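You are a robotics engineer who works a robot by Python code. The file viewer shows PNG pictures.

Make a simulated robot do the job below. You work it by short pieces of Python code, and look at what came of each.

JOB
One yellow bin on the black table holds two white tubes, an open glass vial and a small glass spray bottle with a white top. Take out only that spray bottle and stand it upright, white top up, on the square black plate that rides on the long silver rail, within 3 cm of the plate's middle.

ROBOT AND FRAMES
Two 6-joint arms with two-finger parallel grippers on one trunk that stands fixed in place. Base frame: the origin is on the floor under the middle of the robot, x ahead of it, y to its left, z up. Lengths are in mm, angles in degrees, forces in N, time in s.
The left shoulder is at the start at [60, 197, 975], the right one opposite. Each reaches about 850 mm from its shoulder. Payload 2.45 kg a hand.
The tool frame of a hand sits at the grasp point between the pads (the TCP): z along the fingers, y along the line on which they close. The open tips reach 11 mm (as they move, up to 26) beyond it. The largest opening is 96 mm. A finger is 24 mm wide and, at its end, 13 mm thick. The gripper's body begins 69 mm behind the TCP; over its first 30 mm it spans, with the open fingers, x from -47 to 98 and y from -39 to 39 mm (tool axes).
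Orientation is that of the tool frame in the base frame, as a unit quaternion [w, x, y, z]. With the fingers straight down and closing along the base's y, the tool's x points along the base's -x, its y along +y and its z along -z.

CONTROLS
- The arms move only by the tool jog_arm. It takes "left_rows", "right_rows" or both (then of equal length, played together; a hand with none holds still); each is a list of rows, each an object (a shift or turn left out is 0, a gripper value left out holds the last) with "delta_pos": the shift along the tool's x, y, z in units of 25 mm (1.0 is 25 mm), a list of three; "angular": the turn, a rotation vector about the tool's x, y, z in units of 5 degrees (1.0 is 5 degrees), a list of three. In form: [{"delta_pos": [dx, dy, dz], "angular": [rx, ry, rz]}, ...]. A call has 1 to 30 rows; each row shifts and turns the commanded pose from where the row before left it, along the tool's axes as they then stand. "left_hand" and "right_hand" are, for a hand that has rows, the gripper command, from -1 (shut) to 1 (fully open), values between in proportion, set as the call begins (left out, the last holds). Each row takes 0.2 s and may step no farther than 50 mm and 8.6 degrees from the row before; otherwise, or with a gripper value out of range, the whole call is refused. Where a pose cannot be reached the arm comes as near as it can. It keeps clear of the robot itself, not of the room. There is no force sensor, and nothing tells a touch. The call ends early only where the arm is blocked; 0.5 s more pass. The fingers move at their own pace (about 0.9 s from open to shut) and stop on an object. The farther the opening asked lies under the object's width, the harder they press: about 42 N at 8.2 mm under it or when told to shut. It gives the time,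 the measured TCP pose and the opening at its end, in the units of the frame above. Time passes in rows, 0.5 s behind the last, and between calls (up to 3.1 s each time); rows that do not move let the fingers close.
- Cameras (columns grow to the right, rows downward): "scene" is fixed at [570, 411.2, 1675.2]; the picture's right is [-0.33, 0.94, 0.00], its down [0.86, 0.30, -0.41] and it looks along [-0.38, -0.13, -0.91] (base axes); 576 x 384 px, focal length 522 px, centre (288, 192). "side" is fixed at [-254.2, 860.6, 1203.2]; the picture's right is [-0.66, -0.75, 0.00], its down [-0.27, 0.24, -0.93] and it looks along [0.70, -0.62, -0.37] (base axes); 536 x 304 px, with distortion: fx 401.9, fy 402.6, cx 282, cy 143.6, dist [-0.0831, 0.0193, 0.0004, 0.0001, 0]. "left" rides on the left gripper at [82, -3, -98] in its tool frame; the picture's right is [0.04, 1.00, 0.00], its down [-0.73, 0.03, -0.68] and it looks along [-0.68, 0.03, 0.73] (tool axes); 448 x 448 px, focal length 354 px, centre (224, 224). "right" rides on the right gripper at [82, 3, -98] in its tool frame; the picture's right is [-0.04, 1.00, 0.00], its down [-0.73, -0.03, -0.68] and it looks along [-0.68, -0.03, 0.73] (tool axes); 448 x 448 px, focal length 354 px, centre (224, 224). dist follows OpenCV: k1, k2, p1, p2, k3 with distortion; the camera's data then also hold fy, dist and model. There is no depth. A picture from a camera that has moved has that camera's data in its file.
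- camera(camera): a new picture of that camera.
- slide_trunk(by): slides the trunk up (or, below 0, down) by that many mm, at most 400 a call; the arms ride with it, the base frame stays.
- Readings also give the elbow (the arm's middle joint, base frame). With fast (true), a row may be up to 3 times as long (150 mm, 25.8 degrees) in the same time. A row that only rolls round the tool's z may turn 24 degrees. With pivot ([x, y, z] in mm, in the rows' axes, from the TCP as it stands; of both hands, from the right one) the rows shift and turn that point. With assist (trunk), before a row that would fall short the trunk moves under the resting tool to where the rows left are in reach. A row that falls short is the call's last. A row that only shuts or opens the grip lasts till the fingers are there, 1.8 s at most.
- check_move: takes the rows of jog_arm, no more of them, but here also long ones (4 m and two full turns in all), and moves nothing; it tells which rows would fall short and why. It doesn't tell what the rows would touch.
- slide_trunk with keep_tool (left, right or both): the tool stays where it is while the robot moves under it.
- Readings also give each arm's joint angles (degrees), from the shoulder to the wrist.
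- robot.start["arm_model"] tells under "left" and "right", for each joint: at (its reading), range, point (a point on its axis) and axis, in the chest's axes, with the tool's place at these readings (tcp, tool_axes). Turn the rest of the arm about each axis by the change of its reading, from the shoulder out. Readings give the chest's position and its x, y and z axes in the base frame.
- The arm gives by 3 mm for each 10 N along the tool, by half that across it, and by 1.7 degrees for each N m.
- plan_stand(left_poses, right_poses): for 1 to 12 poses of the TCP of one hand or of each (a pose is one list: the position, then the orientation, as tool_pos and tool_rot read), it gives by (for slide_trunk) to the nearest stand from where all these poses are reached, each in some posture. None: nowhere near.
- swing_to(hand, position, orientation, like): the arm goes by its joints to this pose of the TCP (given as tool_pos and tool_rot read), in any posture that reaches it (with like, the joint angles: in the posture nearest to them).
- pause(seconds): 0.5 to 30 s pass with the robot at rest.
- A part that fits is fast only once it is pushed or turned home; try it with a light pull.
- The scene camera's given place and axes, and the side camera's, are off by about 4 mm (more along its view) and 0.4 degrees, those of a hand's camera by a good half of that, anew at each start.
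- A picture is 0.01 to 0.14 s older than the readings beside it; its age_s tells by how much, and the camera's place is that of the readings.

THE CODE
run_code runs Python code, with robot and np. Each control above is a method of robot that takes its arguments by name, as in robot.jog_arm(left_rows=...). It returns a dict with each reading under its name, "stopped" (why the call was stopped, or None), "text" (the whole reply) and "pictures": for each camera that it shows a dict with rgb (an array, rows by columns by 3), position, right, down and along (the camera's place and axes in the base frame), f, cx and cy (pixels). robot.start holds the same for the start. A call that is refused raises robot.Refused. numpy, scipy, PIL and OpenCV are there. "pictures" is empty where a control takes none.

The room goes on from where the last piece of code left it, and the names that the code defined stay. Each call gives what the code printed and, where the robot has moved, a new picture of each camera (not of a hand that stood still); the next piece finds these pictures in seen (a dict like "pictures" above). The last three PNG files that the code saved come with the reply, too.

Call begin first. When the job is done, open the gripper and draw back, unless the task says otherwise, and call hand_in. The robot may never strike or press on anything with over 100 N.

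Request:
begin()

```text
The code runs in /workdir/runs/start0.
clock: 0.0
left_tool_pos: [300.7, 408.0, 1071.2]
left_tool_rot: [0.001, 0.0, 1.0, 0.0]
left_finger_gap: 95.9
left_joint angles: [20.4, -10.9, 0.0, 100.7, -18.9, 83.3, -19.3]
left_elbow: [34.5, 302.3, 1295.1]
right_tool_pos: [371.5, 17.9, 1058.1]
right_tool_rot: [0.0, 0.0, 1.0, 0.0]
right_finger_gap: 96.0
right_joint angles: [-44.6, 22.5, 0.0, 91.4, -14.3, 80.8, 48.8]
right_elbow: [173.1, -194.4, 1293.1]
trunk travel left (down, up): [-450.0, 140.0]
chest position: [0.4, -0.4, 973.2]
chest axes: [[1.0, -0.0004, -0.0003], [0.0004, 1.0, 0.0], [0.0003, 0.0, 1.0]]
at 0 s; pictures: scene, right, left, side
```

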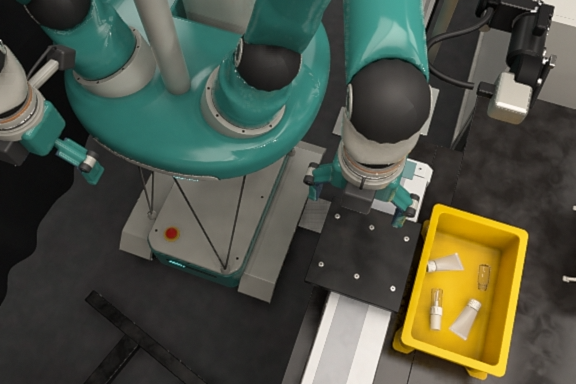

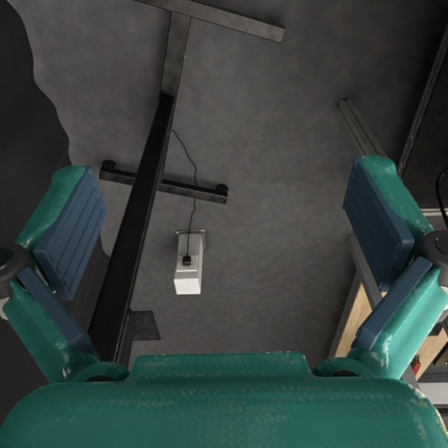

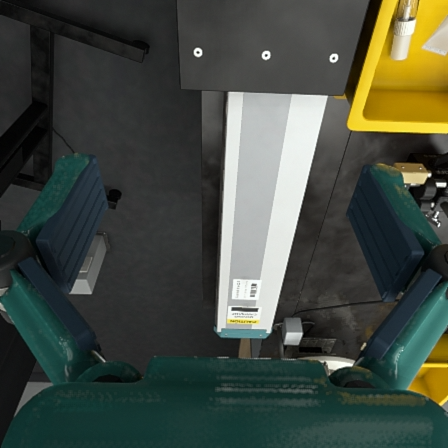

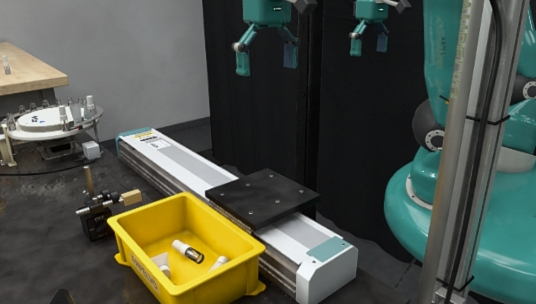

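```python
from PIL import Image
import cv2
for k,v in robot.start.items():
    if k not in('pictures','text'): print(k,v)
for k,p in robot.start['pictures'].items():
    print(k,{a:b for a,b in p.items() if a!='rgb'})
def up(p,box,s,name):
    im=Image.fromarray(p['rgb']).crop(box)
    im.resize((im.width*s,im.height*s),Image.BICUBIC).save(name)
P=robot.start['pictures']
up(P['scene'],(290,160,576,384),4,'a.png')
up(P['side'],(60,120,400,304),4,'b.png')
```

```text
stopped None
clock 0.0
left_tool_pos [300.7, 408.0, 1071.2]
left_tool_rot [0.001, 0.0, 1.0, 0.0]
left_finger_gap 95.9
left_joint angles [20.4, -10.9, 0.0, 100.7, -18.9, 83.3, -19.3]
left_elbow [34.5, 302.3, 1295.1]
right_tool_pos [371.5, 17.9, 1058.1]
right_tool_rot [0.0, 0.0, 1.0, 0.0]
right_finger_gap 96.0
right_joint angles [-44.6, 22.5, 0.0, 91.4, -14.3, 80.8, 48.8]
right_elbow [173.1, -194.4, 1293.1]
trunk travel left (down, up) [-450.0, 140.0]
chest position [0.4, -0.4, 973.2]
chest axes [[1.0, -0.0004, -0.0003], [0.0004, 1.0, 0.0], [0.0003, 0.0, 1.0]]
arm_model {'left': {'at': [20.36, -10.86, 0.0, 100.66, -18.87, 83.29, -19.31], 'range': [[-129.0, 129.0], [-84.0, 118.0], [0.0, 0.0], [2.0, 147.0], [-164.0, 164.0], [-115.0, 115.0], [-172.0, 172.0]], 'point': [[59.7, 142.9, -147.0], [59.7, 197.2, 1.5], [41.9, 224.8, 96.4], [33.1, 303.0, 320.0], [118.5, 345.0, 342.8], [300.4, 408.7, 320.4], [300.5, 408.7, 250.4]], 'axis': [[-0.0003, 0.3429, 0.9394], [-0.3479, 0.8807, -0.3216], [0.0, 0.0, 0.0], [-0.3479, 0.8807, -0.3216], [-0.9376, -0.3281, 0.1157], [-0.3303, 0.9439, -0.0004], [-0.0012, 0.0, 1.0]], 'slides': [False, False, False, False, False, False, False], 'tcp': [300.6, 408.7, 98.8], 'tool_axes': [[-1.0, 0.0003, -0.0012], [0.0003, 1.0, 0.0], [0.0012, 0.0, -1.0]]}, 'right': {'at': [-44.61, 22.5, 0.0, 91.4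, -14.31, 80.76, 48.77], 'range': [[-129.0, 129.0], [-84.0, 118.0], [0.0, 0.0], [2.0, 147.0], [-164.0, 164.0], [-115.0, 115.0], [-172.0, 172.0]], 'point': [[59.7, -143.0, -147.0], [59.7, -197.2, 1.5], [87.0, -203.7, 97.9], [174.1, -192.5, 318.1], [243.8, -126.4, 337.4], [370.0, 17.5, 306.4], [370.0, 17.5, 236.4]], 'axis': [[0.0003, 0.3429, -0.9394], [-0.7024, 0.6687, 0.2439], [0.0, 0.0, 0.0], [-0.7024, 0.6687, 0.2439], [0.6509, 0.7421, -0.1602], [-0.7518, 0.6594, -0.0002], [0.0003, 0.0001, -1.0]], 'slides': [False, False, False, False, False, False, False], 'tcp': [370.1, 17.6, 84.8], 'tool_axes': [[-1.0, 0.0005, -0.0003], [0.0005, 1.0, 0.0001], [0.0003, 0.0001, -1.0]]}}
scene {'position': array([ 570. ,  411.2, 1675.2]), 'right': array([-0.3276,  0.9448,  0.    ]), 'down': array([ 0.863 ,  0.2993, -0.4071]), 'along': array([-0.3846, -0.1334, -0.9134]), 'f': 522.1, 'cx': 288.0, 'cy': 192.0, 'age_s': 0.013}
right {'position': array([ 290.6,   18.9, 1153.9]), 'right': array([4.120e-02, 9.992e-01, 7.000e-04]), 'down': array([ 0.7344, -0.0308,  0.6781]), 'along': array([ 0.6776, -0.0275, -0.735 ]), 'f': 354.5, 'cx': 224.0, 'cy': 224.0, 'age_s': 0.044}
left {'position': array([ 219.4,  406.9, 1169.4]), 'right': array([-3.890e-02,  9.992e-01, -3.000e-04]), 'down': array([0.7323, 0.0287, 0.6804]), 'along': array([ 0.6798,  0.0264, -0.7329]), 'f': 354.5, 'cx': 224.0, 'cy': 224.0, 'age_s': 0.017}
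side {'position': array([-254.2,  860.6, 1203.2]), 'right': array([-0.6627, -0.7488,  0.    ]), 'down': array([-0.2735,  0.242 , -0.9309]), 'along': array([ 0.6971, -0.617 , -0.3652]), 'f': 401.9, 'cx': 282.0, 'cy': 143.6, 'fy': 402.6, 'dist': array([-0.0831,  0.0193,  0.0004,  0.0001,  0.    ]), 'model': 'radial', 'age_s': 0.029}
at 0 s; pictures: a.png, b.png
```

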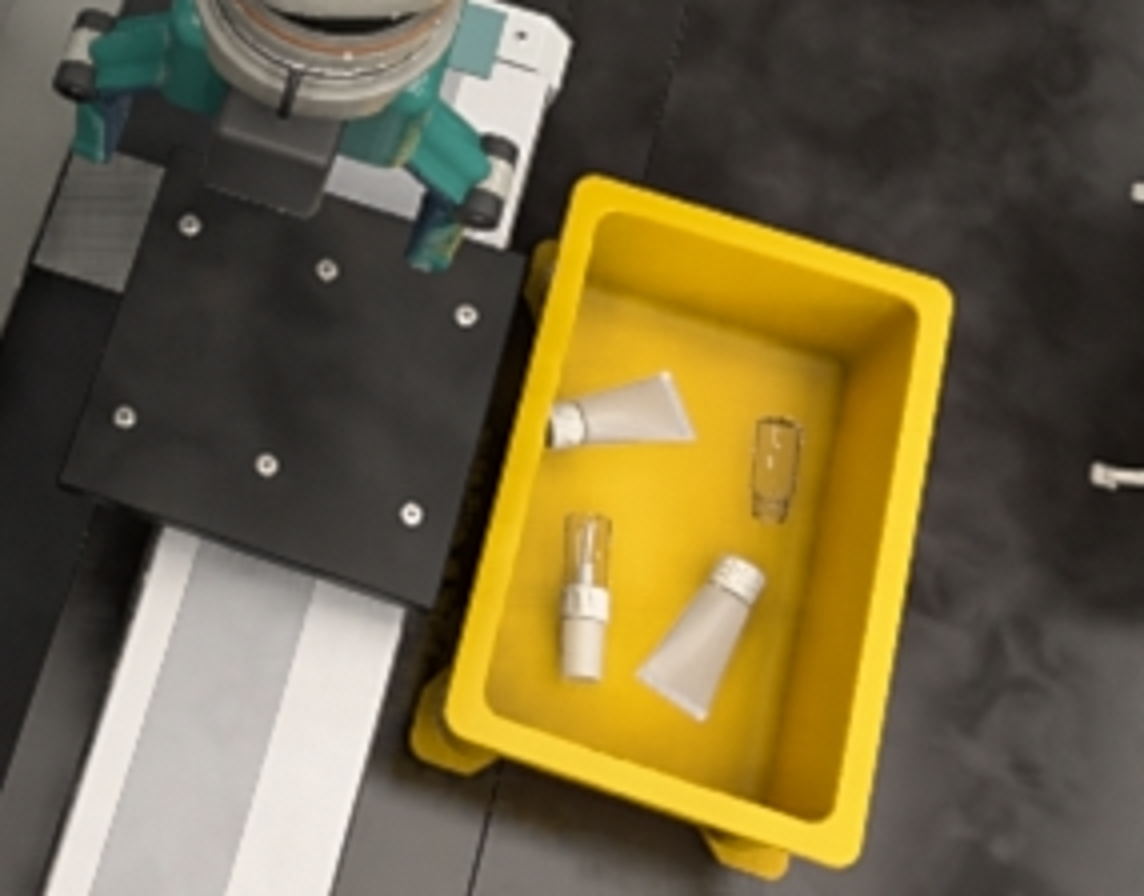

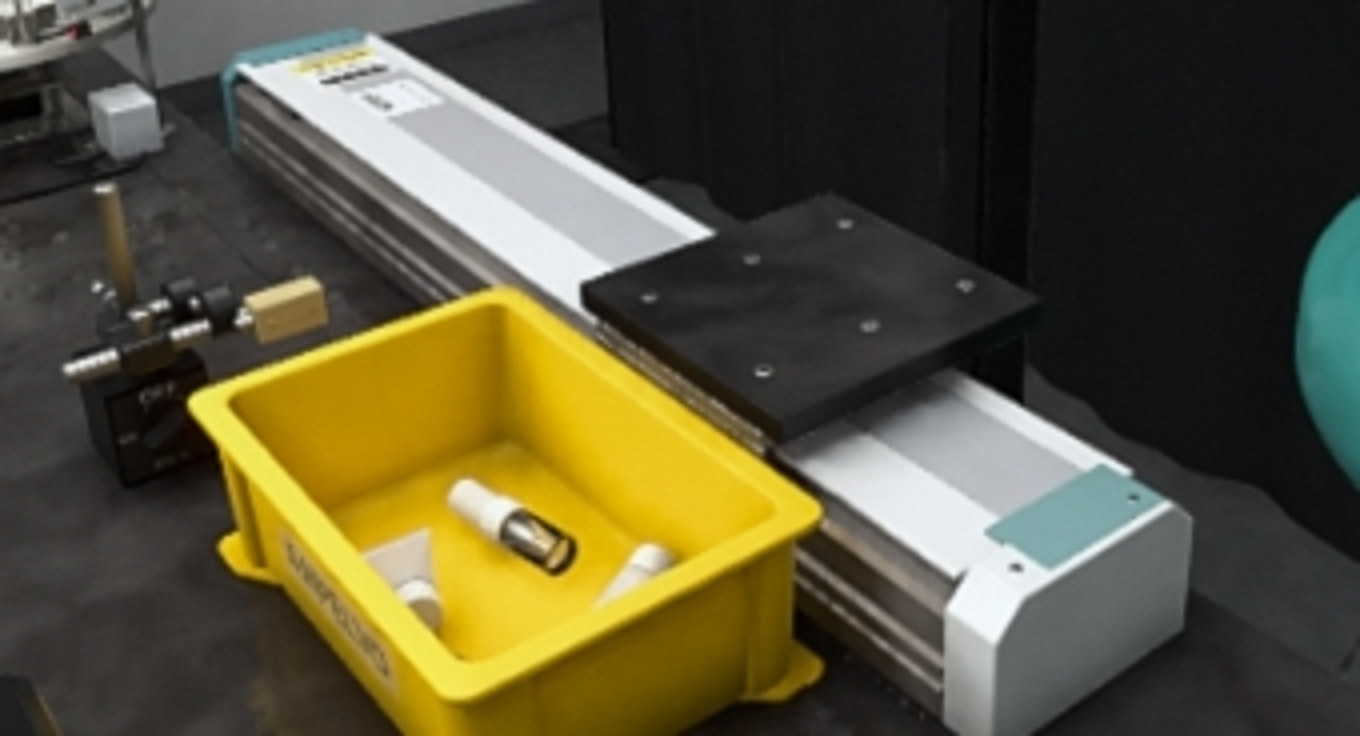

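```python
from scipy.spatial.transform import Rotation as Rot
np.set_printoptions(precision=1,suppress=True)
def ray(p,u,v):
    if 'dist' in p:
        K=np.array([[p['f'],0,p['cx']],[0,p['fy'],p['cy']],[0,0,1]])
        x,y=cv2.undistortPoints(np.array([[[u,v]]],float),K,np.array(p['dist'])).ravel()
    else: x,y=(u-p['cx'])/p['f'],(v-p['cy'])/p['f']
    d=np.array(p['along'])+x*np.array(p['right'])+y*np.array(p['down'])
    return np.array(p['position'],float),d/np.linalg.norm(d)
def tri(*obs):
    A=np.zeros((3,3));b=np.zeros(3);rs=[ray(*o) for o in obs]
    for o,d in rs:
        M=np.eye(3)-np.outer(d,d);A+=M;b+=M@o
    X=np.linalg.solve(A,b)
    return X,np.array([np.linalg.norm(np.cross(X-o,d)) for o,d in rs])
def onz(p,u,v,z):
    o,d=ray(p,u,v);return o+d*(z-o[2])/d[2]
def proj(p,X):
    X=np.atleast_2d(X)-p['position']
    c=np.c_[X@p['right'],X@p['down'],X@p['along']]
    if 'dist' in p:
        K=np.array([[p['f'],0,p['cx']],[0,p['fy'],p['cy']],[0,0,1]])
        return cv2.projectPoints(c,np.zeros(3),np.zeros(3),K,np.array(p['dist']))[0].reshape(-1,2)
    return np.c_[p['cx']+p['f']*c[:,0]/c[:,2],p['cy']+p['f']*c[:,1]/c[:,2]]
sc=lambda u,v:(P['scene'],290+u/4,160+v/4)
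sd=lambda u,v:(P['side'],60+u/4,120+v/4)
lf=lambda u,v:(P['left'],u,v)
for n,o in dict(s1=[sc(124,416),sd(845,223),lf(198,52)],s2=[sc(266,464),sd(752,259),lf(266,55)],s3=[sc(411,514),sd(649,297),lf(334,58)],
  s4=[sc(189,224),sd(965,286)],s5=[sc(326,269),sd(869,325)],s6=[sc(465,315),sd(764,371)],
  c1=[sc(60,484),sd(831,192),lf(180,89)],c2=[sc(430,606),sd(582,286),lf(343,95)],c3=[sc(527,255),sd(778,418)],
  b1=[sc(447,727),sd(505,286),lf(349,129)],b2=[sc(856,863),sd(190,398)],b3=[sc(950,287),sd(450,702)],b4=[sc(583,177),sd(822,512)],
  top=[sc(583,680),sd(457,490),lf(399,58)],bot=[sc(589,513),sd(563,555)]).items():
    print(n,*tri(*o))
```

```text
s1 [321.3 384.4 838.5] [2.  2.8 3.5]
s2 [321.3 444.8 838.7] [1.9 3.1 3.1]
s3 [321.7 505.4 839.3] [2.4 3.3 2.8]
s4 [231.6 382.9 837.8] [1.1 1.1]
s5 [232.4 443.6 839.1] [1.6 1.6]
s6 [232.8 504.  838.8] [2.2 2.2]
c1 [355.7 367.1 837.9] [2.8 4.4 3.6]
c2 [354.7 522.2 838. ] [2.4 3.6 3.3]
c3 [198.4 522.6 839.7] [1.8 1.8]
b1 [395.6 541.8 827.9] [2.9 3.3 3.6]
b2 [395.3 698.4 828.1] [3.7 3.7]
b3 [148.8 698.5 829. ] [2.1 2.1]
b4 [149.5 539.3 828. ] [1.6 1.6]
top [344.3 601.2 762.1] [2.8 2.4 2.5]
bot [273.5 586.9 760. ] [2.2 2.2]
at 0 s; pictures: none, as the robot has not moved
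```

```python
def q2R(q): return Rot.from_quat([q[1],q[2],q[3],q[0]]).as_matrix()
def R2q(R):
    q=Rot.from_matrix(R).as_quat(); return [float(q[3]),float(q[0]),float(q[1]),float(q[2])]
S=dict(robot.start)
def pose(h='left'): return np.array(S[h+'_tool_pos'],float),q2R(S[h+'_tool_rot'])
def mkrows(p0,R0,p1,R1,step=20,astep=5,n=None):
    rv=Rot.from_matrix(R0.T@R1).as_rotvec()
    if n is None: n=max(1,int(np.ceil(max(np.linalg.norm(p1-p0)/step,np.degrees(np.linalg.norm(rv))/astep))))
    rows=[];R=R0
    for i in range(n):
        rows.append(dict(delta_pos=(R.T@(p1-p0)/n/25).tolist(),angular=(np.degrees(rv)/n/5).tolist()))
        R=R@Rot.from_rotvec(rv/n).as_matrix()
    return rows
def upd(r,show=True):
    S.update({k:v for k,v in r.items() if k!='pictures'})
    if show: print('pos',S['left_tool_pos'],'rot',S['left_tool_rot'],'gap',S['left_finger_gap'],'q',S['left_joint angles'],'stopped',r['stopped'])
    return r
def go(p1,R1=None,step=20,astep=5,grip=None,h='left',**kw):
    p0,R0=pose(h)
    if R1 is None:R1=R0
    rows=mkrows(p0,R0,np.array(p1,float),R1,step,astep)
    for i in range(0,len(rows),30):
        a={h+'_rows':rows[i:i+30]}
        if grip is not None:a[h+'_hand']=grip
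        r=upd(robot.jog_arm(**a,**kw))
        if r['stopped']: print(r['text']);break
    return r
def chk(p1,R1,h='left'):
    p0,R0=pose(h)
    return robot.check_move(**{h+'_rows':mkrows(p0,R0,np.array(p1,float),R1,30,8)})['text']
Rd=np.diag([-1.,1,-1])
Rx=lambda a:Rot.from_euler('x',a,degrees=True).as_matrix()
Ry=lambda a:Rot.from_euler('y',a,degrees=True).as_matrix()
Rz=lambda a:Rot.from_euler('z',a,degrees=True).as_matrix()
R1=Ry(20)@Rd
print(R1[:,2]*100)
print(chk([250,600,960],R1))
```

```text
[-34.2   0.  -94. ]
every row is in reach
at 0 s; pictures: scene, side
```

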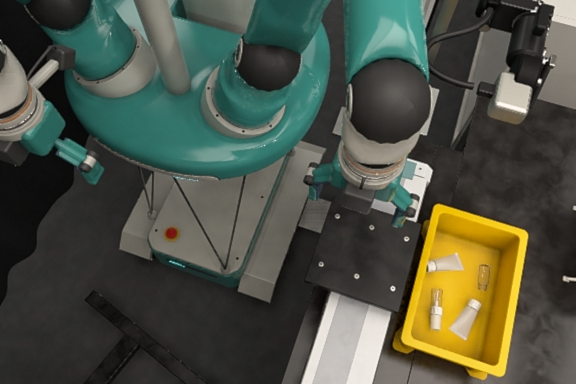

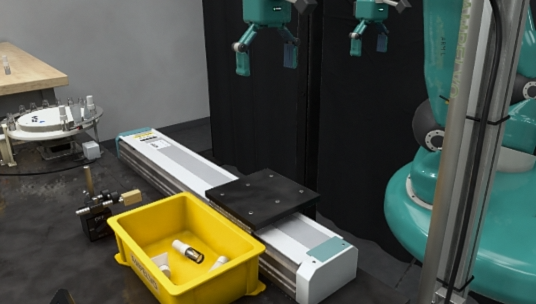

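```python
r=go([240,600,930],R1,grip=-0.2)
print(r['text'])
```

```text
pos [241.1, 601.2, 928.9] rot [-0.175, 0.0, 0.985, 0.001] gap 38.4 q [51.6, 16.1, 0.0, 84.9, -28.7, 78.0, -42.2] stopped None
clock: 3.7
left_tool_pos: [241.1, 601.2, 928.9]
left_tool_rot: [-0.175, 0.0, 0.985, 0.001]
left_finger_gap: 38.4
left_joint angles: [51.6, 16.1, 0.0, 84.9, -28.7, 78.0, -42.2]
left_elbow: [139.6, 396.4, 1232.9]
right_tool_pos: [371.0, 16.7, 1056.9]
right_tool_rot: [0.0, 0.0, 1.0, 0.0]
right_finger_gap: 96.0
right_joint angles: [-44.5, 22.6, 0.0, 91.4, -14.3, 80.7, 48.7]
right_elbow: [171.9, -190.2, 1293.4]
left joints allow a turn about the tool's z of: [130.0, -210.0]
trunk travel left (down, up): [-450.0, 140.0]
chest position: [1.2, -0.5, 973.1]
chest axes: [[1.0, -0.0004, -0.0001], [0.0004, 1.0, 0.0007], [0.0001, -0.0007, 1.0]]
at 4 s; pictures: scene, left, side
```

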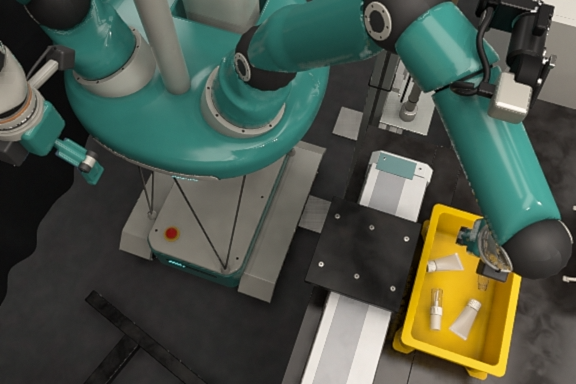

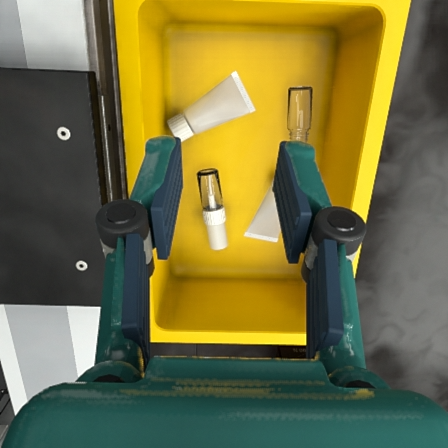

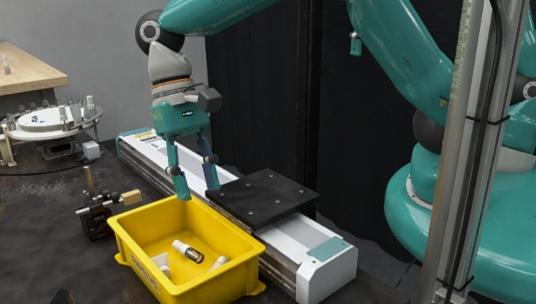

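```python
L1=dict(seen)
up(seen['scene'],(350,0,576,200),4,'a.png')
up(seen['left'],(100,0,420,350),3,'b.png')
up(seen['side'],(100,0,300,280),4,'c.png')
```

```text
at 4 s; pictures: a.png, b.png, c.png
```

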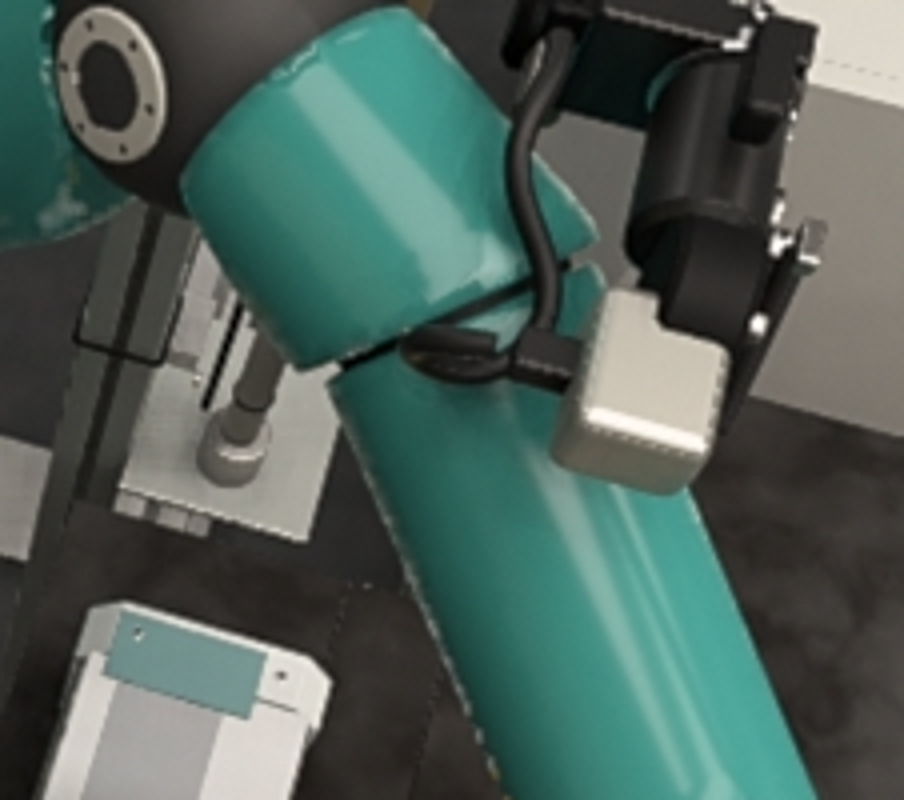

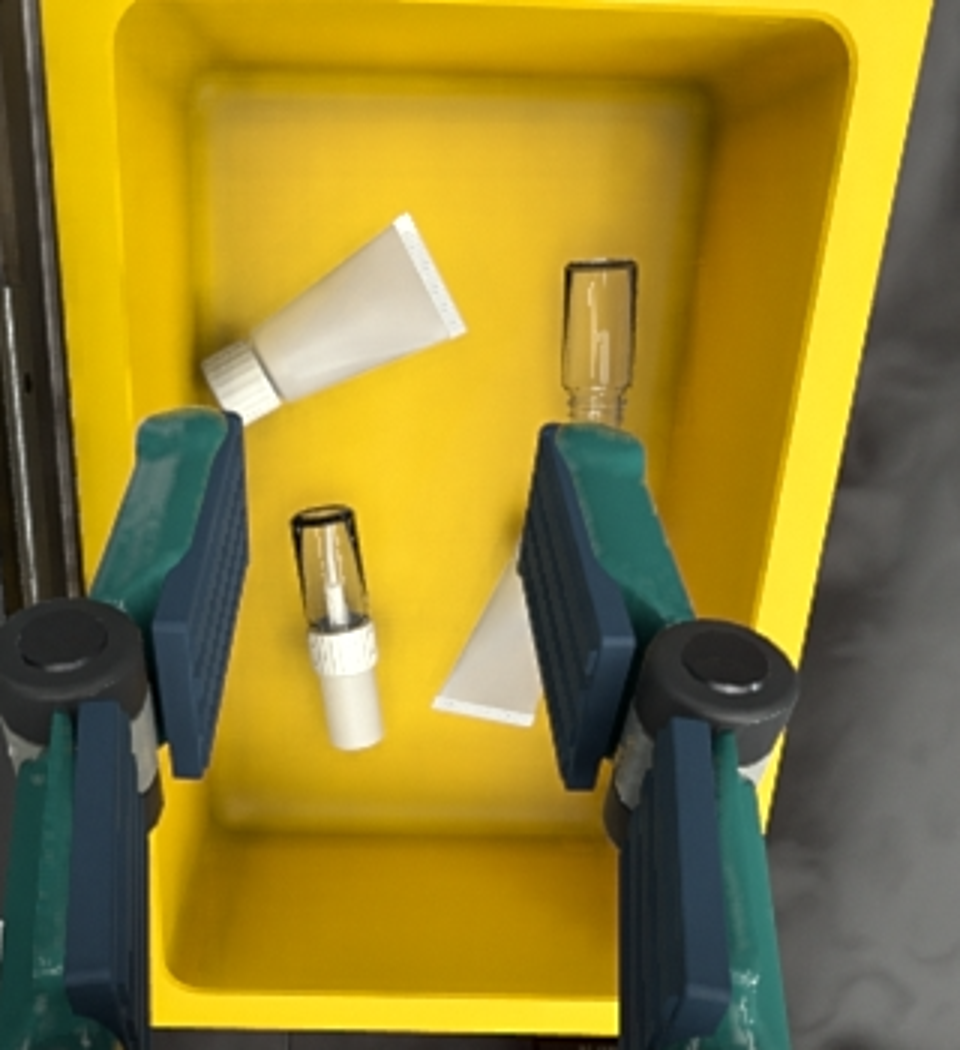

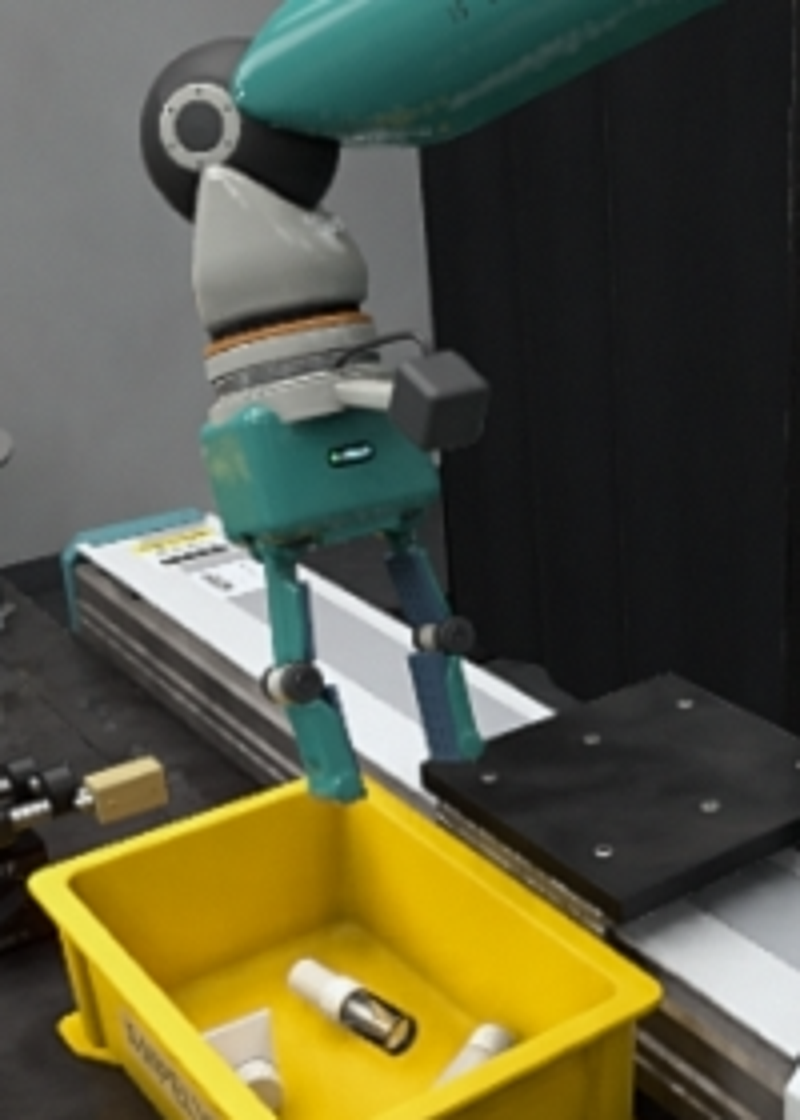

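```python
l1=lambda u,v:(L1['left'],100+u/3,v/3)
print('tan',*tri(sd(285,310),lf(412,172)))
for n,o in dict(s6=[sc(465,315),sd(764,371),(L1['left'],63.5,133)],s3=[sc(411,514),sd(649,297),(L1['left'],82,265),lf(334,58)],
   top=[sc(583,680),sd(457,490),lf(399,58),l1(358,742)],bot=[sc(589,513),sd(563,555),l1(322,517)],
   tubeA=[sc(667,372),l1(406,213)],tubeB=[sc(696,438),l1(467,331)],tubeC=[sc(637,675),l1(432,707),sd(430,528)]).items():
    print(n,*tri(*o))
for n,(u,v,z) in dict(rimin1=(118,60,828),rimin2=(165,960,828),rimin3=(400,993,828),rimin4=(500,8,828),rimin5=(855,80,828),fl1=(190,100,750),fl2=(210,820,750),fl3=(700,100,750),bot=(322,517,761),top=(358,742,761),colL=(310,650,761),colR=(377,645,761),gL=(295,560,761),gR=(361,553,761),col0=(341,628,765),col1=(347,672,765)).items():
    print(n,onz(*l1(u,v),z))
AM=robot.start['arm_model']
def fk(q,h='left',chest=np.array([0.8,-0.4,973.2])):
    m=AM[h];R=np.eye(3);t=np.zeros(3);pts=[]
    for i in range(7):
        p=np.array(m['point'][i]);a=np.array(m['axis'][i]);pts.append(R@p+t+chest)
        if np.linalg.norm(a)==0:continue
        Ri=Rot.from_rotvec(a/np.linalg.norm(a)*np.radians(q[i]-m['at'][i])).as_matrix()
        t=R@(p-Ri@p)+t;R=R@Ri
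    return R@np.array(m['tcp'])+t+chest,R@np.array(m['tool_axes']).T,np.array(pts)
from scipy.optimize import least_squares
def ik(p,R,q0,h='left',dz=0):
    idx=[0,1,3,4,5,6];rg=np.array(AM[h]['range'])[idx]
    def full(x):
        q=np.zeros(7);q[idx]=x;return q
    def f(x):
        a,b,_=fk(full(x),h);return np.r_[a+[0,0,dz]-p,200*Rot.from_matrix(b.T@R).as_rotvec()]
    s=least_squares(f,np.clip(np.array(q0,float)[idx],rg[:,0]+1,rg[:,1]-1),bounds=(rg[:,0],rg[:,1]))
    return full(s.x),np.linalg.norm(s.fun)
print(fk(S['left_joint angles']))
def Rplace(psi,th):
    z=np.array([np.cos(np.radians(psi))*np.cos(np.radians(th)),np.sin(np.radians(psi))*np.cos(np.radians(th)),-np.sin(np.radians(th))])
    x=np.array([0,0,1.])-z*z[2];x/=np.linalg.norm(x)
    return np.c_[x,np.cross(z,x),z]
for psi in (30,60,75,90,105,120,135):
    R=Rplace(psi,12);p=np.array([277,444,875])-18*R[:,2]
    best=[]
    for q0 in ([0,30,0,110,60,60,0],[0,30,0,110,-60,60,0],[0,30,0,110,-90,-60,0],[0,30,0,110,90,-60,0]):
        q,e=ik(p,R,q0)
        if e<2 and not any(np.abs(q-b).max()<2 for b in best): best.append(q);print(psi,q,'elbow',fk(q)[2][3],'wrist',fk(q)[2][5])
```

```text
tan [444.3 632.  828. ] [1.3 1.3]
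s6 [231.9 506.2 837.5] [1.5 4.2 4. ]
s3 [321.3 506.8 837.2] [2.4 4.9 4.1 2.1]
top [343.4 602.5 761. ] [3.3 3.7 1.2 3.7]
bot [272.5 589.1 760. ] [1.9 3.8 3.8]
tubeA [192.9 612.3 744.4] [0.8 0.8]
tubeB [221.6 630.  750.1] [0.7 0.7]
tubeC [332.8 623.8 756.3] [3.2 4.2 4.7]
rimin1 [170.8 555.7 828. ]
rimin2 [370.4 556.8 828. ]
rimin3 [379.3 617.  828. ]
rimin4 [159.9 624.4 828. ]
rimin5 [168.6 690.9 828. ]
fl1 [169.5 557.8 750. ]
fl2 [375.6 558.5 750. ]
fl3 [164.5 685.1 750. ]
bot [271.5 592.9 761. ]
top [340.7 605.1 761. ]
colL [311.2 590.2 761. ]
colR [309.1 609.6 761. ]
gL [284.1 585.6 761. ]
gR [281.5 604.  761. ]
col0 [302.6 599.  765. ]
col1 [316.2 601.1 765. ]
(array([241.3, 601.9, 930. ]), array([[-0.9,  0. , -0.3],
       [ 0. ,  1. ,  0. ],
       [ 0.3,  0. , -0.9]]), array([[  60.5,  142.5,  826.2],
       [  60.4,  196.8,  974.7],
       [  77.7,  250.4, 1057.9],
       [ 139.2,  397.2, 1233.5],
       [ 199. ,  474. , 1224.1],
       [ 317.4,  601.6, 1138.2],
       [ 293.4,  601.7, 1072.4]]))
105 [  7.6  37.6   0.  140.1 -83.1  97.7   2.8] elbow [ 290.7  309.1 1193.2] wrist [337.7 217.6 924.8]
120 [ 10.   39.1   0.  127.6 -72.3  99.7  -2.8] elbow [ 295.4  317.1 1183.7] wrist [394.2 241.  924.8]
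135 [ 13.8  41.2   0.  115.3 -62.9 103.8  -6.8] elbow [ 300.7  330.5 1169.1] wrist [442.7 278.3 924.8]
at 4 s; pictures: none, as the robot has not moved
```

```python
np.set_printoptions(precision=2,suppress=True)
def Rgrasp(az,th,ph):
    # bottle axis along +x before yaw; tool x toward the white top; lean th toward the top; lean ph toward +y
    return Rz(az)@Rx(-ph)@Ry(th)@np.diag([1.,-1,-1])
Rg=Rgrasp(10.5,8,4);print(Rg)
G=np.array([303,598,761.])
for d in (18,80,160):
    q,e=ik(G-d*Rg[:,2],Rg,[51,16,0,85,-28,78,150]);print(q,e,fk(q)[2][3])
go([290,605,930],Rd)
p,R=pose()
rows=[dict(angular=[0,0,-190.5/16/5])]*16
print(robot.check_move(left_rows=rows)['text'])
```

```text
[[ 0.98  0.18 -0.12]
 [ 0.17 -0.98 -0.09]
 [-0.14  0.07 -0.99]]
[ 55.08  31.67   0.    85.7  -17.28  55.89 145.29] 1.728987249909151e-13 [ 178.26  446.78 1166.99]
[ 53.21  27.36   0.    80.73 -15.99  65.27 144.14] 7.645552012837729e-13 [ 171.35  432.63 1187.85]
[ 50.71  24.42   0.    70.12 -15.09  78.99 142.82] 8.460514236609754e-13 [ 168.45  420.41 1202.04]
pos [278.9, 592.8, 918.6] rot [-0.081, 0.006, 0.997, -0.011] gap 38.4 q [51.5, 15.5, 0.0, 86.2, -20.2, 70.5, -45.1] stopped stopped in row 5 (left hand): the arm was blocked; the commanded pose is now the measured one
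clock: 5.8
left_tool_pos: [278.9, 592.8, 918.6]
left_tool_rot: [-0.081, 0.006, 0.997, -0.011]
left_finger_gap: 38.4
left_joint angles: [51.5, 15.5, 0.0, 86.2, -20.2, 70.5, -45.1]
left_elbow: [138.2, 395.4, 1235.4]
right_tool_pos: [371.1, 16.9, 1056.5]
right_tool_rot: [0.0, 0.0, 1.0, 0.0]
right_finger_gap: 96.0
right_joint angles: [-44.5, 22.6, 0.0, 91.4, -14.3, 80.6, 48.7]
right_elbow: [171.9, -190.2, 1293.4]
left joints allow a turn about the tool's z of: [120.0, -210.0]
trunk travel left (down, up): [-450.0, 140.0]
chest position: [1.0, -0.3, 973.1]
chest axes: [[1.0, -0.0003, -0.0001], [0.0003, 1.0, 0.0005], [0.0001, -0.0005, 1.0]]
stopped in row 5 (left hand): the arm was blocked; the commanded pose is now the measured one
every row is in reach
at 6 s; pictures: scene, left, side
```

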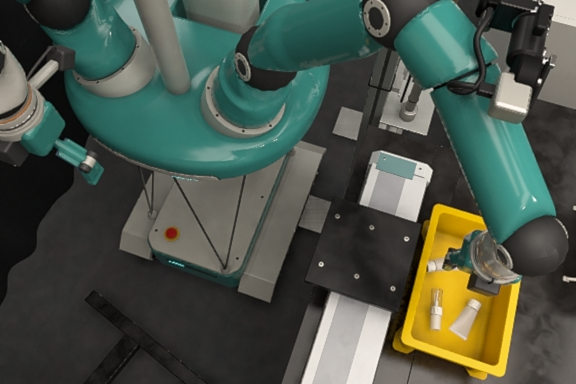

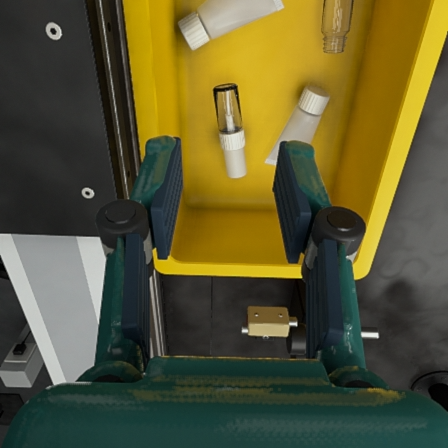

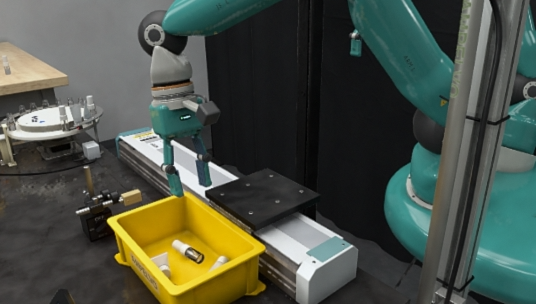

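```python
L2=dict(seen)
def Rlook(psi,th):  # camera underneath
    R=Rplace(psi,th);return R@Rz(180)
Rr=Rlook(105,25)
print(Rr)
print(chk([400,100,1020],Rr,'right'))
q,e=ik(np.array([400,100,1020]),Rr,S['right_joint angles'],'right');print(q,e,fk(q,'right')[2])
up(seen['scene'],(350,0,576,200),4,'a.png')
```

```text
[[ 0.11 -0.97 -0.23]
 [-0.41 -0.26  0.88]
 [-0.91 -0.   -0.42]]
every row is in reach
[ -20.32   29.12    0.    106.87   56.56   59.21 -118.91] 2.5358851550738307e-13 [[  60.5  -143.4   826.2 ]
 [  60.5  -197.62  974.69]
 [ 106.25 -211.79 1062.93]
 [ 242.19 -228.77 1256.4 ]
 [ 325.66 -185.72 1228.47]
 [ 452.08  -94.   1113.59]
 [ 435.65  -32.71 1084.02]]
at 6 s; pictures: scene, side, a.png
```

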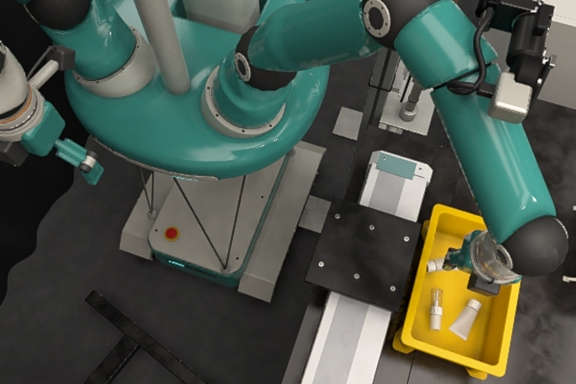

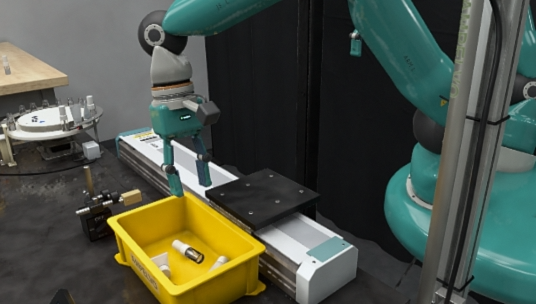

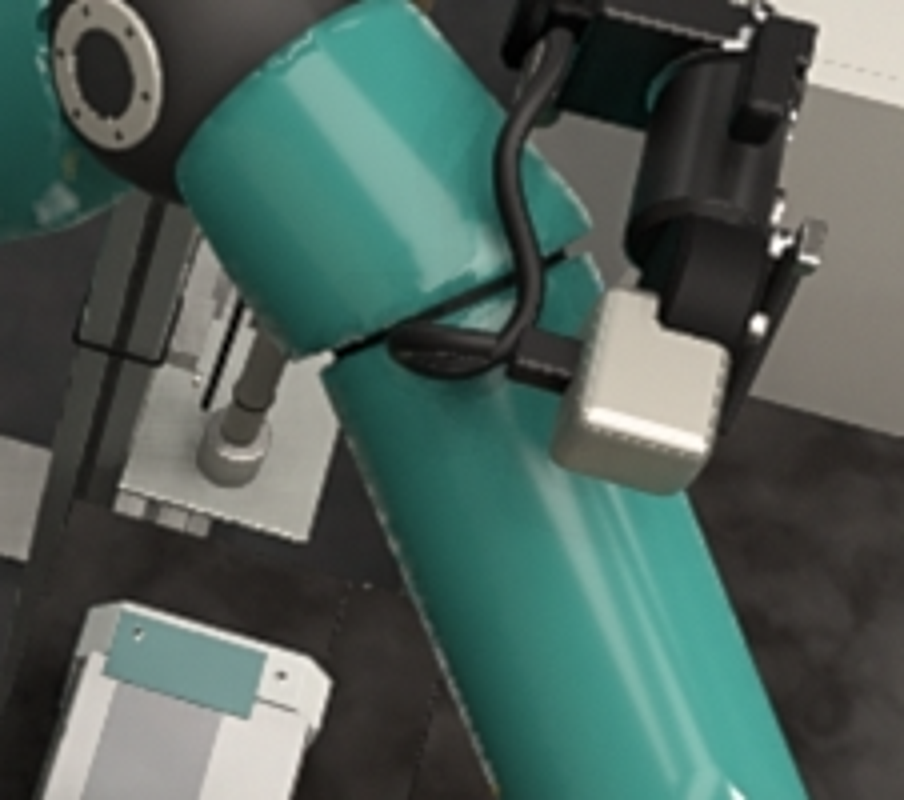

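```python
r=go([400,100,1020],Rr,h='right',step=20,astep=6)
print(S['right_tool_pos'],S['right_tool_rot'],S['chest position'])
```

```text
pos [278.9, 592.7, 918.2] rot [-0.081, 0.007, 0.997, -0.011] gap 38.4 q [51.5, 15.5, 0.0, 86.2, -20.2, 70.4, -45.1] stopped None
[400.1, 101.5, 1020.4] [-0.326, 0.67, -0.512, -0.428] [1.1, -0.2, 973.0]
at 11 s; pictures: scene, right, side
```

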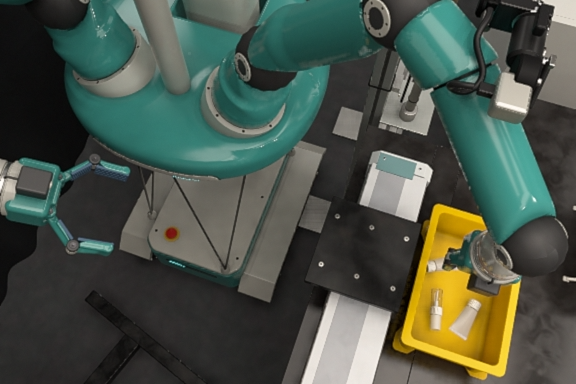

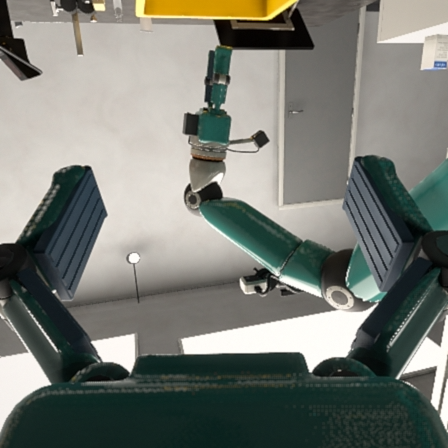

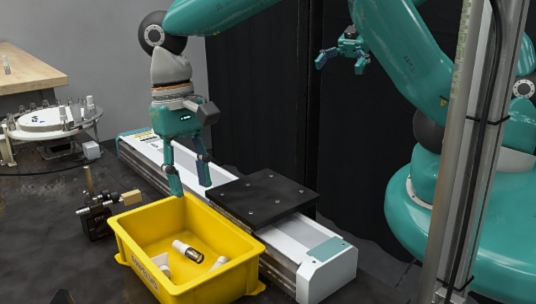

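```python
R3=dict(seen)
def upr(p,box,s,name):
    im=Image.fromarray(p['rgb']).crop(box)
    im.resize((im.width*s,im.height*s),Image.BICUBIC).rotate(180).save(name)
up(seen['right'],(210,220,370,330),6,'a.png')
up(seen['right'],(160,30,300,230),5,'b.png')
print(*tri((seen['scene'],510,100),(seen['right'],249,285)))
```

```text
[ 259.05  513.18 1282.65] [3.88 3.88]
at 11 s; pictures: a.png, b.png
```

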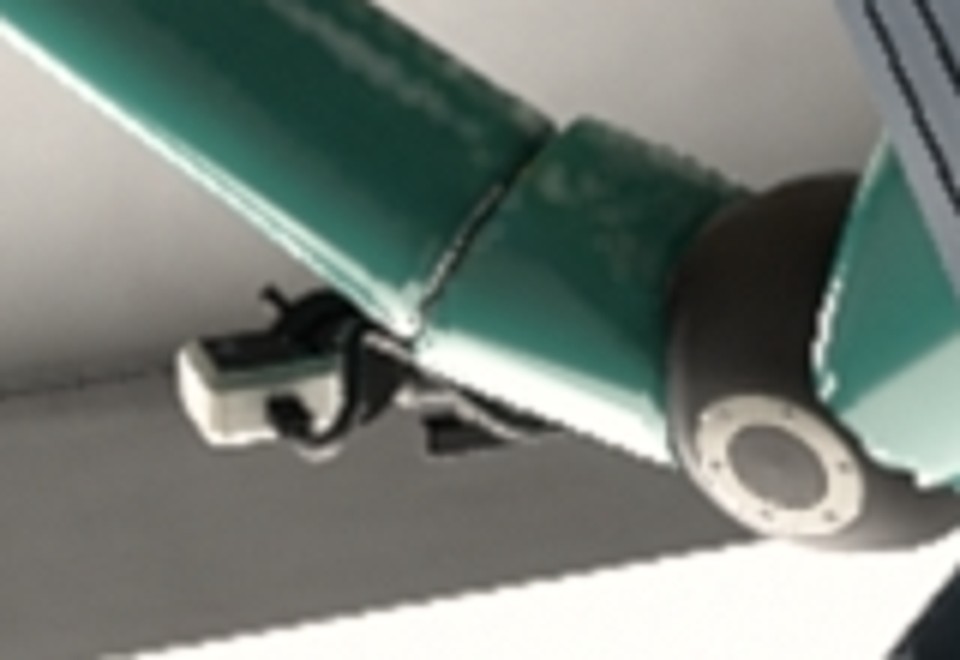

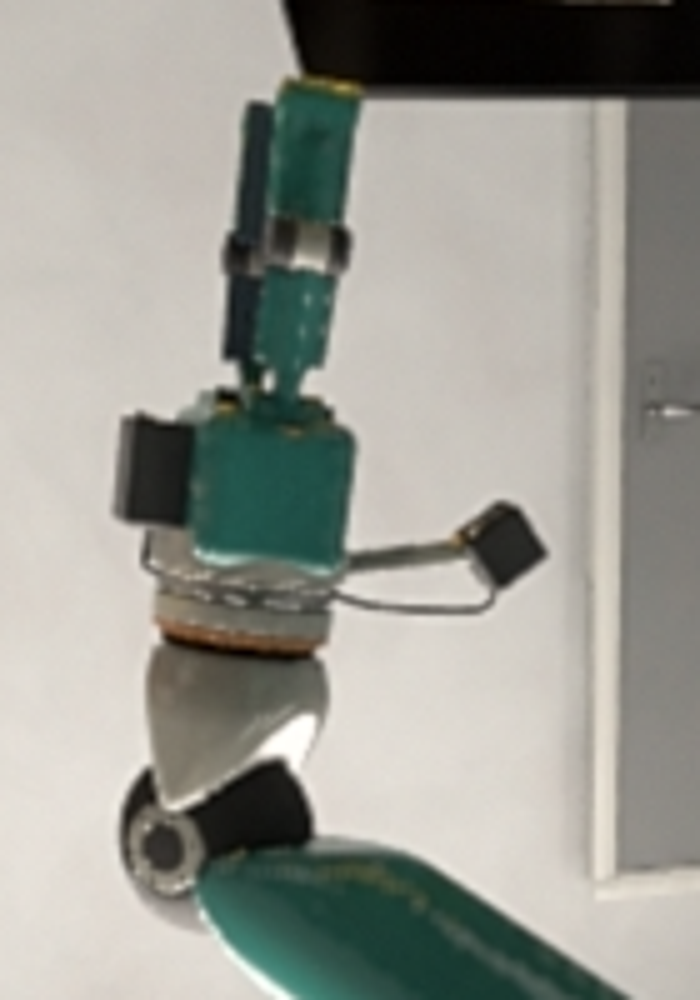

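```python
r=upd(robot.slide_trunk(by=-25));print(S['chest position'],S['left_elbow'])
for dz in (-60,-100,-140):
    print('dz',dz)
    for n,p,R,q0 in [('turn',[290,605,900],Rd,[51,16,0,85,-28,78,-40]),('pre',G-130*Rg[:,2],Rg,[51,16,0,85,-28,78,150]),('grasp',G-18*Rg[:,2],Rg,[51,16,0,85,-28,78,150]),
       ('pl105',np.array([277,444,875])-18*Rplace(105,8)[:,2],Rplace(105,8),[10,39,0,127,-72,99,0]),('pl120',np.array([277,444,875])-18*Rplace(120,8)[:,2],Rplace(120,8),[10,39,0,127,-72,99,0])]:
        q,e=ik(np.array(p,float),R,q0,dz=dz);pts=fk(q)[2]+[0,0,dz];print(' ',n,q.round(),round(e,1),pts[3].round(),pts[4].round(),pts[5].round())
```

```text
pos [280.7, 593.2, 891.9] rot [-0.082, 0.007, 0.997, -0.011] gap 38.4 q [51.6, 15.7, 0.0, 86.4, -20.3, 70.0, -45.0] stopped None
[-0.0, 0.4, 950.5] [138.6, 395.5, 1211.5]
dz -60
  turn [ 54.  11.   0.  83. -13.  70. -51.] 0.0 [ 120.  383. 1189.] [ 176.  464. 1189.] [ 290.  605. 1122.]
  pre [ 50.  22.   0.  68. -15.  83. 142.] 0.0 [ 163.  414. 1151.] [ 222.  491. 1160.] [ 347.  631. 1108.]
  grasp [ 54.  26.   0.  84. -16.  64. 144.] 0.0 [ 166.  430. 1134.] [ 224.  504. 1109.] [333. 620. 998.]
  pl105 [  4.  29.   0. 141. -81. 103.  -5.] 0.0 [ 254.  304. 1168.] [ 305.  278. 1089.] [338. 215. 908.]
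  pl120 [  7.  32.   0. 128. -71. 107.  -9.] 0.0 [ 267.  312. 1155.] [ 331.  294. 1083.] [396. 239. 908.]
dz -100
  turn [ 52.  10.   0.  77. -12.  77. -51.] 0.0 [ 117.  377. 1153.] [ 172.  458. 1166.] [ 290.  605. 1122.]
  pre [ 49.  22.   0.  61. -15.  91. 142.] 0.0 [ 163.  410. 1115.] [ 220.  486. 1136.] [ 347.  631. 1108.]
  grasp [ 53.  23.   0.  81. -16.  69. 144.] 0.0 [ 159.  419. 1107.] [ 218.  496. 1093.] [333. 620. 998.]
  pl105 [  1.  22.   0. 140. -80. 105. -13.] 0.0 [ 217.  302. 1154.] [ 279.  277. 1082.] [338. 215. 908.]
  pl120 [  5.  26.   0. 128. -71. 110. -15.] 0.0 [ 238.  309. 1138.] [ 310.  292. 1074.] [396. 239. 908.]
dz -140
  turn [ 51.  10.   0.  70. -12.  84. -52.] 0.0 [ 118.  375. 1115.] [ 170.  453. 1140.] [ 290.  605. 1122.]
  pre [ 48.  22.   0.  53. -15.  99. 141.] 0.0 [ 167.  409. 1073.] [ 220.  483. 1108.] [ 347.  631. 1108.]
  grasp [ 51.  20.   0.  77. -15.  76. 143.] 0.0 [ 154.  410. 1078.] [ 213.  488. 1074.] [333. 620. 998.]
  pl105 [ -2.  15.   0. 139. -80. 108. -21.] 0.0 [ 180.  301. 1132.] [ 252.  277. 1071.] [338. 215. 908.]
  pl120 [  2.  20.   0. 126. -71. 113. -22.] 0.0 [ 209.  306. 1116.] [ 289.  290. 1062.] [396. 239. 908.]
at 12 s; pictures: scene, right, left, side
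```

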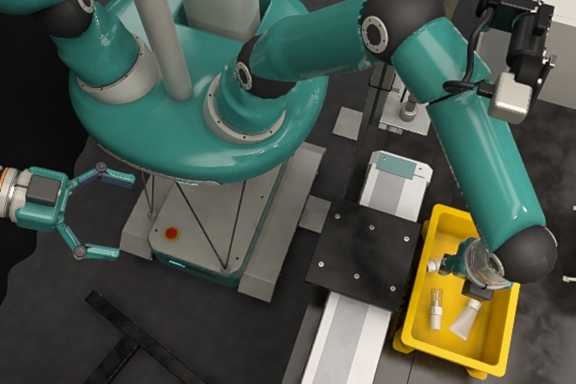

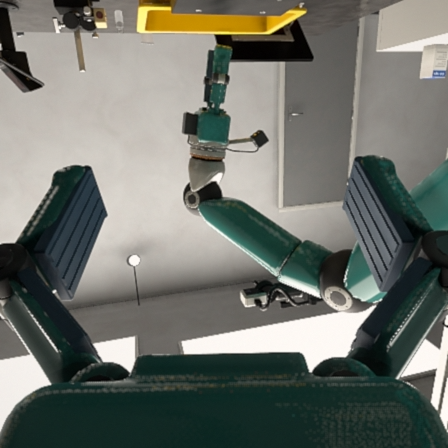

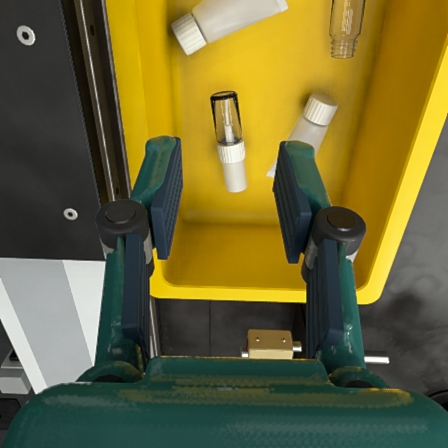

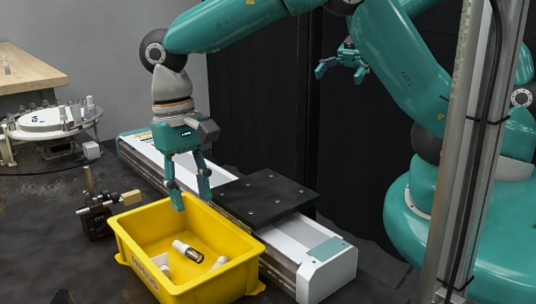

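```python
L3=dict(seen)
r=upd(robot.slide_trunk(by=-80,keep_tool='left'));print(S['chest position'],S['left_elbow'],S['right_tool_pos'])
```

```text
pos [279.4, 592.7, 891.8] rot [-0.082, 0.007, 0.997, -0.011] gap 38.4 q [49.1, 12.1, 0.0, 76.2, -19.5, 83.8, -47.4] stopped None
[0.8, -0.7, 870.0] [130.1, 382.7, 1144.7] [400.2, 101.4, 915.3]
at 14 s; pictures: scene, right, side
```

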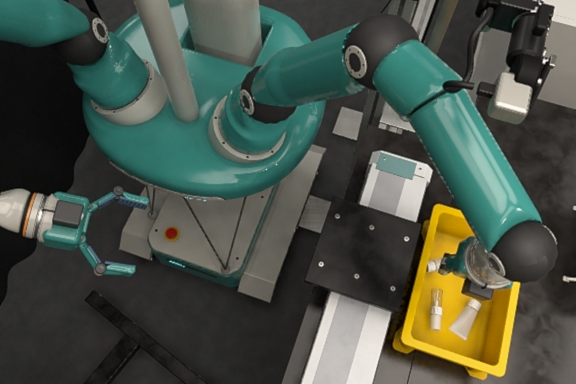

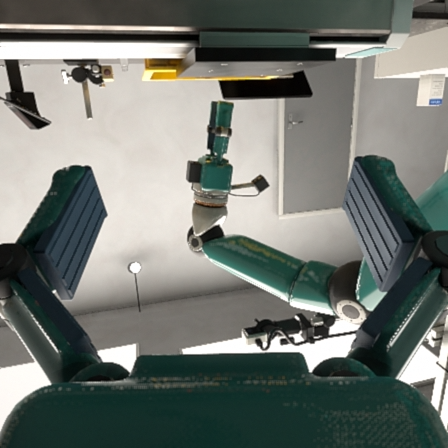

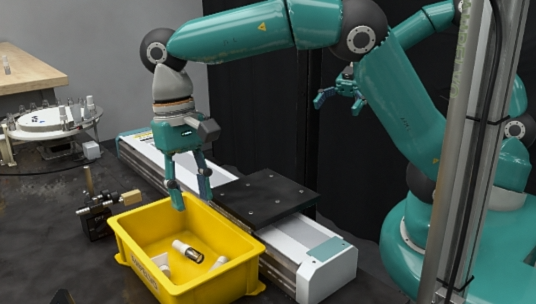

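```python
print('rod top',*tri((seen['side'],86,166),(seen['right'],89,117)))
r=go([295,605,892],Rd)
if not r['stopped']:
    r=upd(robot.jog_arm(left_rows=[dict(angular=[0,0,-190.5/16/5])]*16))
```

```text
rod top [503.86 687.49 886.77] [2.91 2.91]
pos [294.7, 606.3, 892.5] rot [-0.001, -0.002, 1.0, 0.0] gap 38.4 q [52.0, 10.7, 0.0, 77.1, -12.7, 76.6, -50.4] stopped None
pos [293.5, 605.0, 894.9] rot [-0.001, 0.996, 0.092, 0.002] gap 38.4 q [52.0, 10.6, 0.0, 77.1, -12.6, 76.5, 139.8] stopped None
at 19 s; pictures: scene, left, side
```

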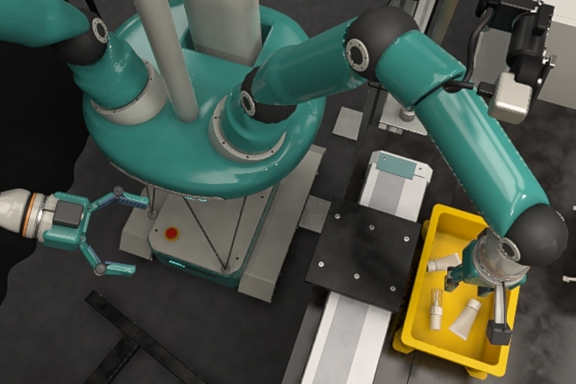

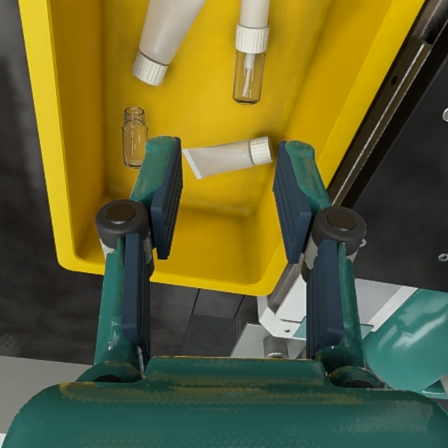

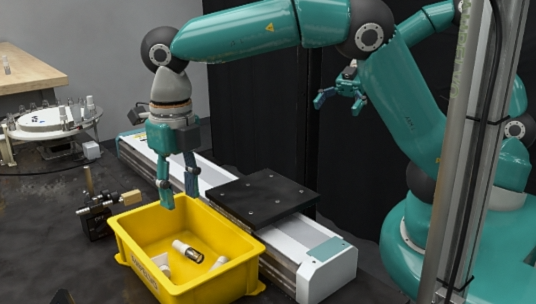

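```python
L4=dict(seen)
r=go(G-110*Rg[:,2],Rg,step=12,grip=-0.33)
L5=dict(seen)
def crop(p,c,w,s):
    box=(int(c[0]-w),int(c[1]-w),int(c[0]+w),int(c[1]+w));print(box)
    return Image.fromarray(p['rgb']).crop(box).resize((2*w*s,2*w*s),Image.BICUBIC)
for nm,L in (('a',L3),('b',L5)):
    crop(L['left'],proj(L['left'],[306,598,761])[0],75,6).save(nm+'.png')
```

```text
pos [317.6, 610.8, 869.5] rot [0.04, 0.993, 0.089, -0.068] gap 32.4 q [49.3, 21.4, 0.0, 65.1, -15.2, 87.2, 142.2] stopped None
(156, 69, 306, 219)
(165, -18, 315, 131)
at 20 s; pictures: scene, left, side, a.png, b.png
```

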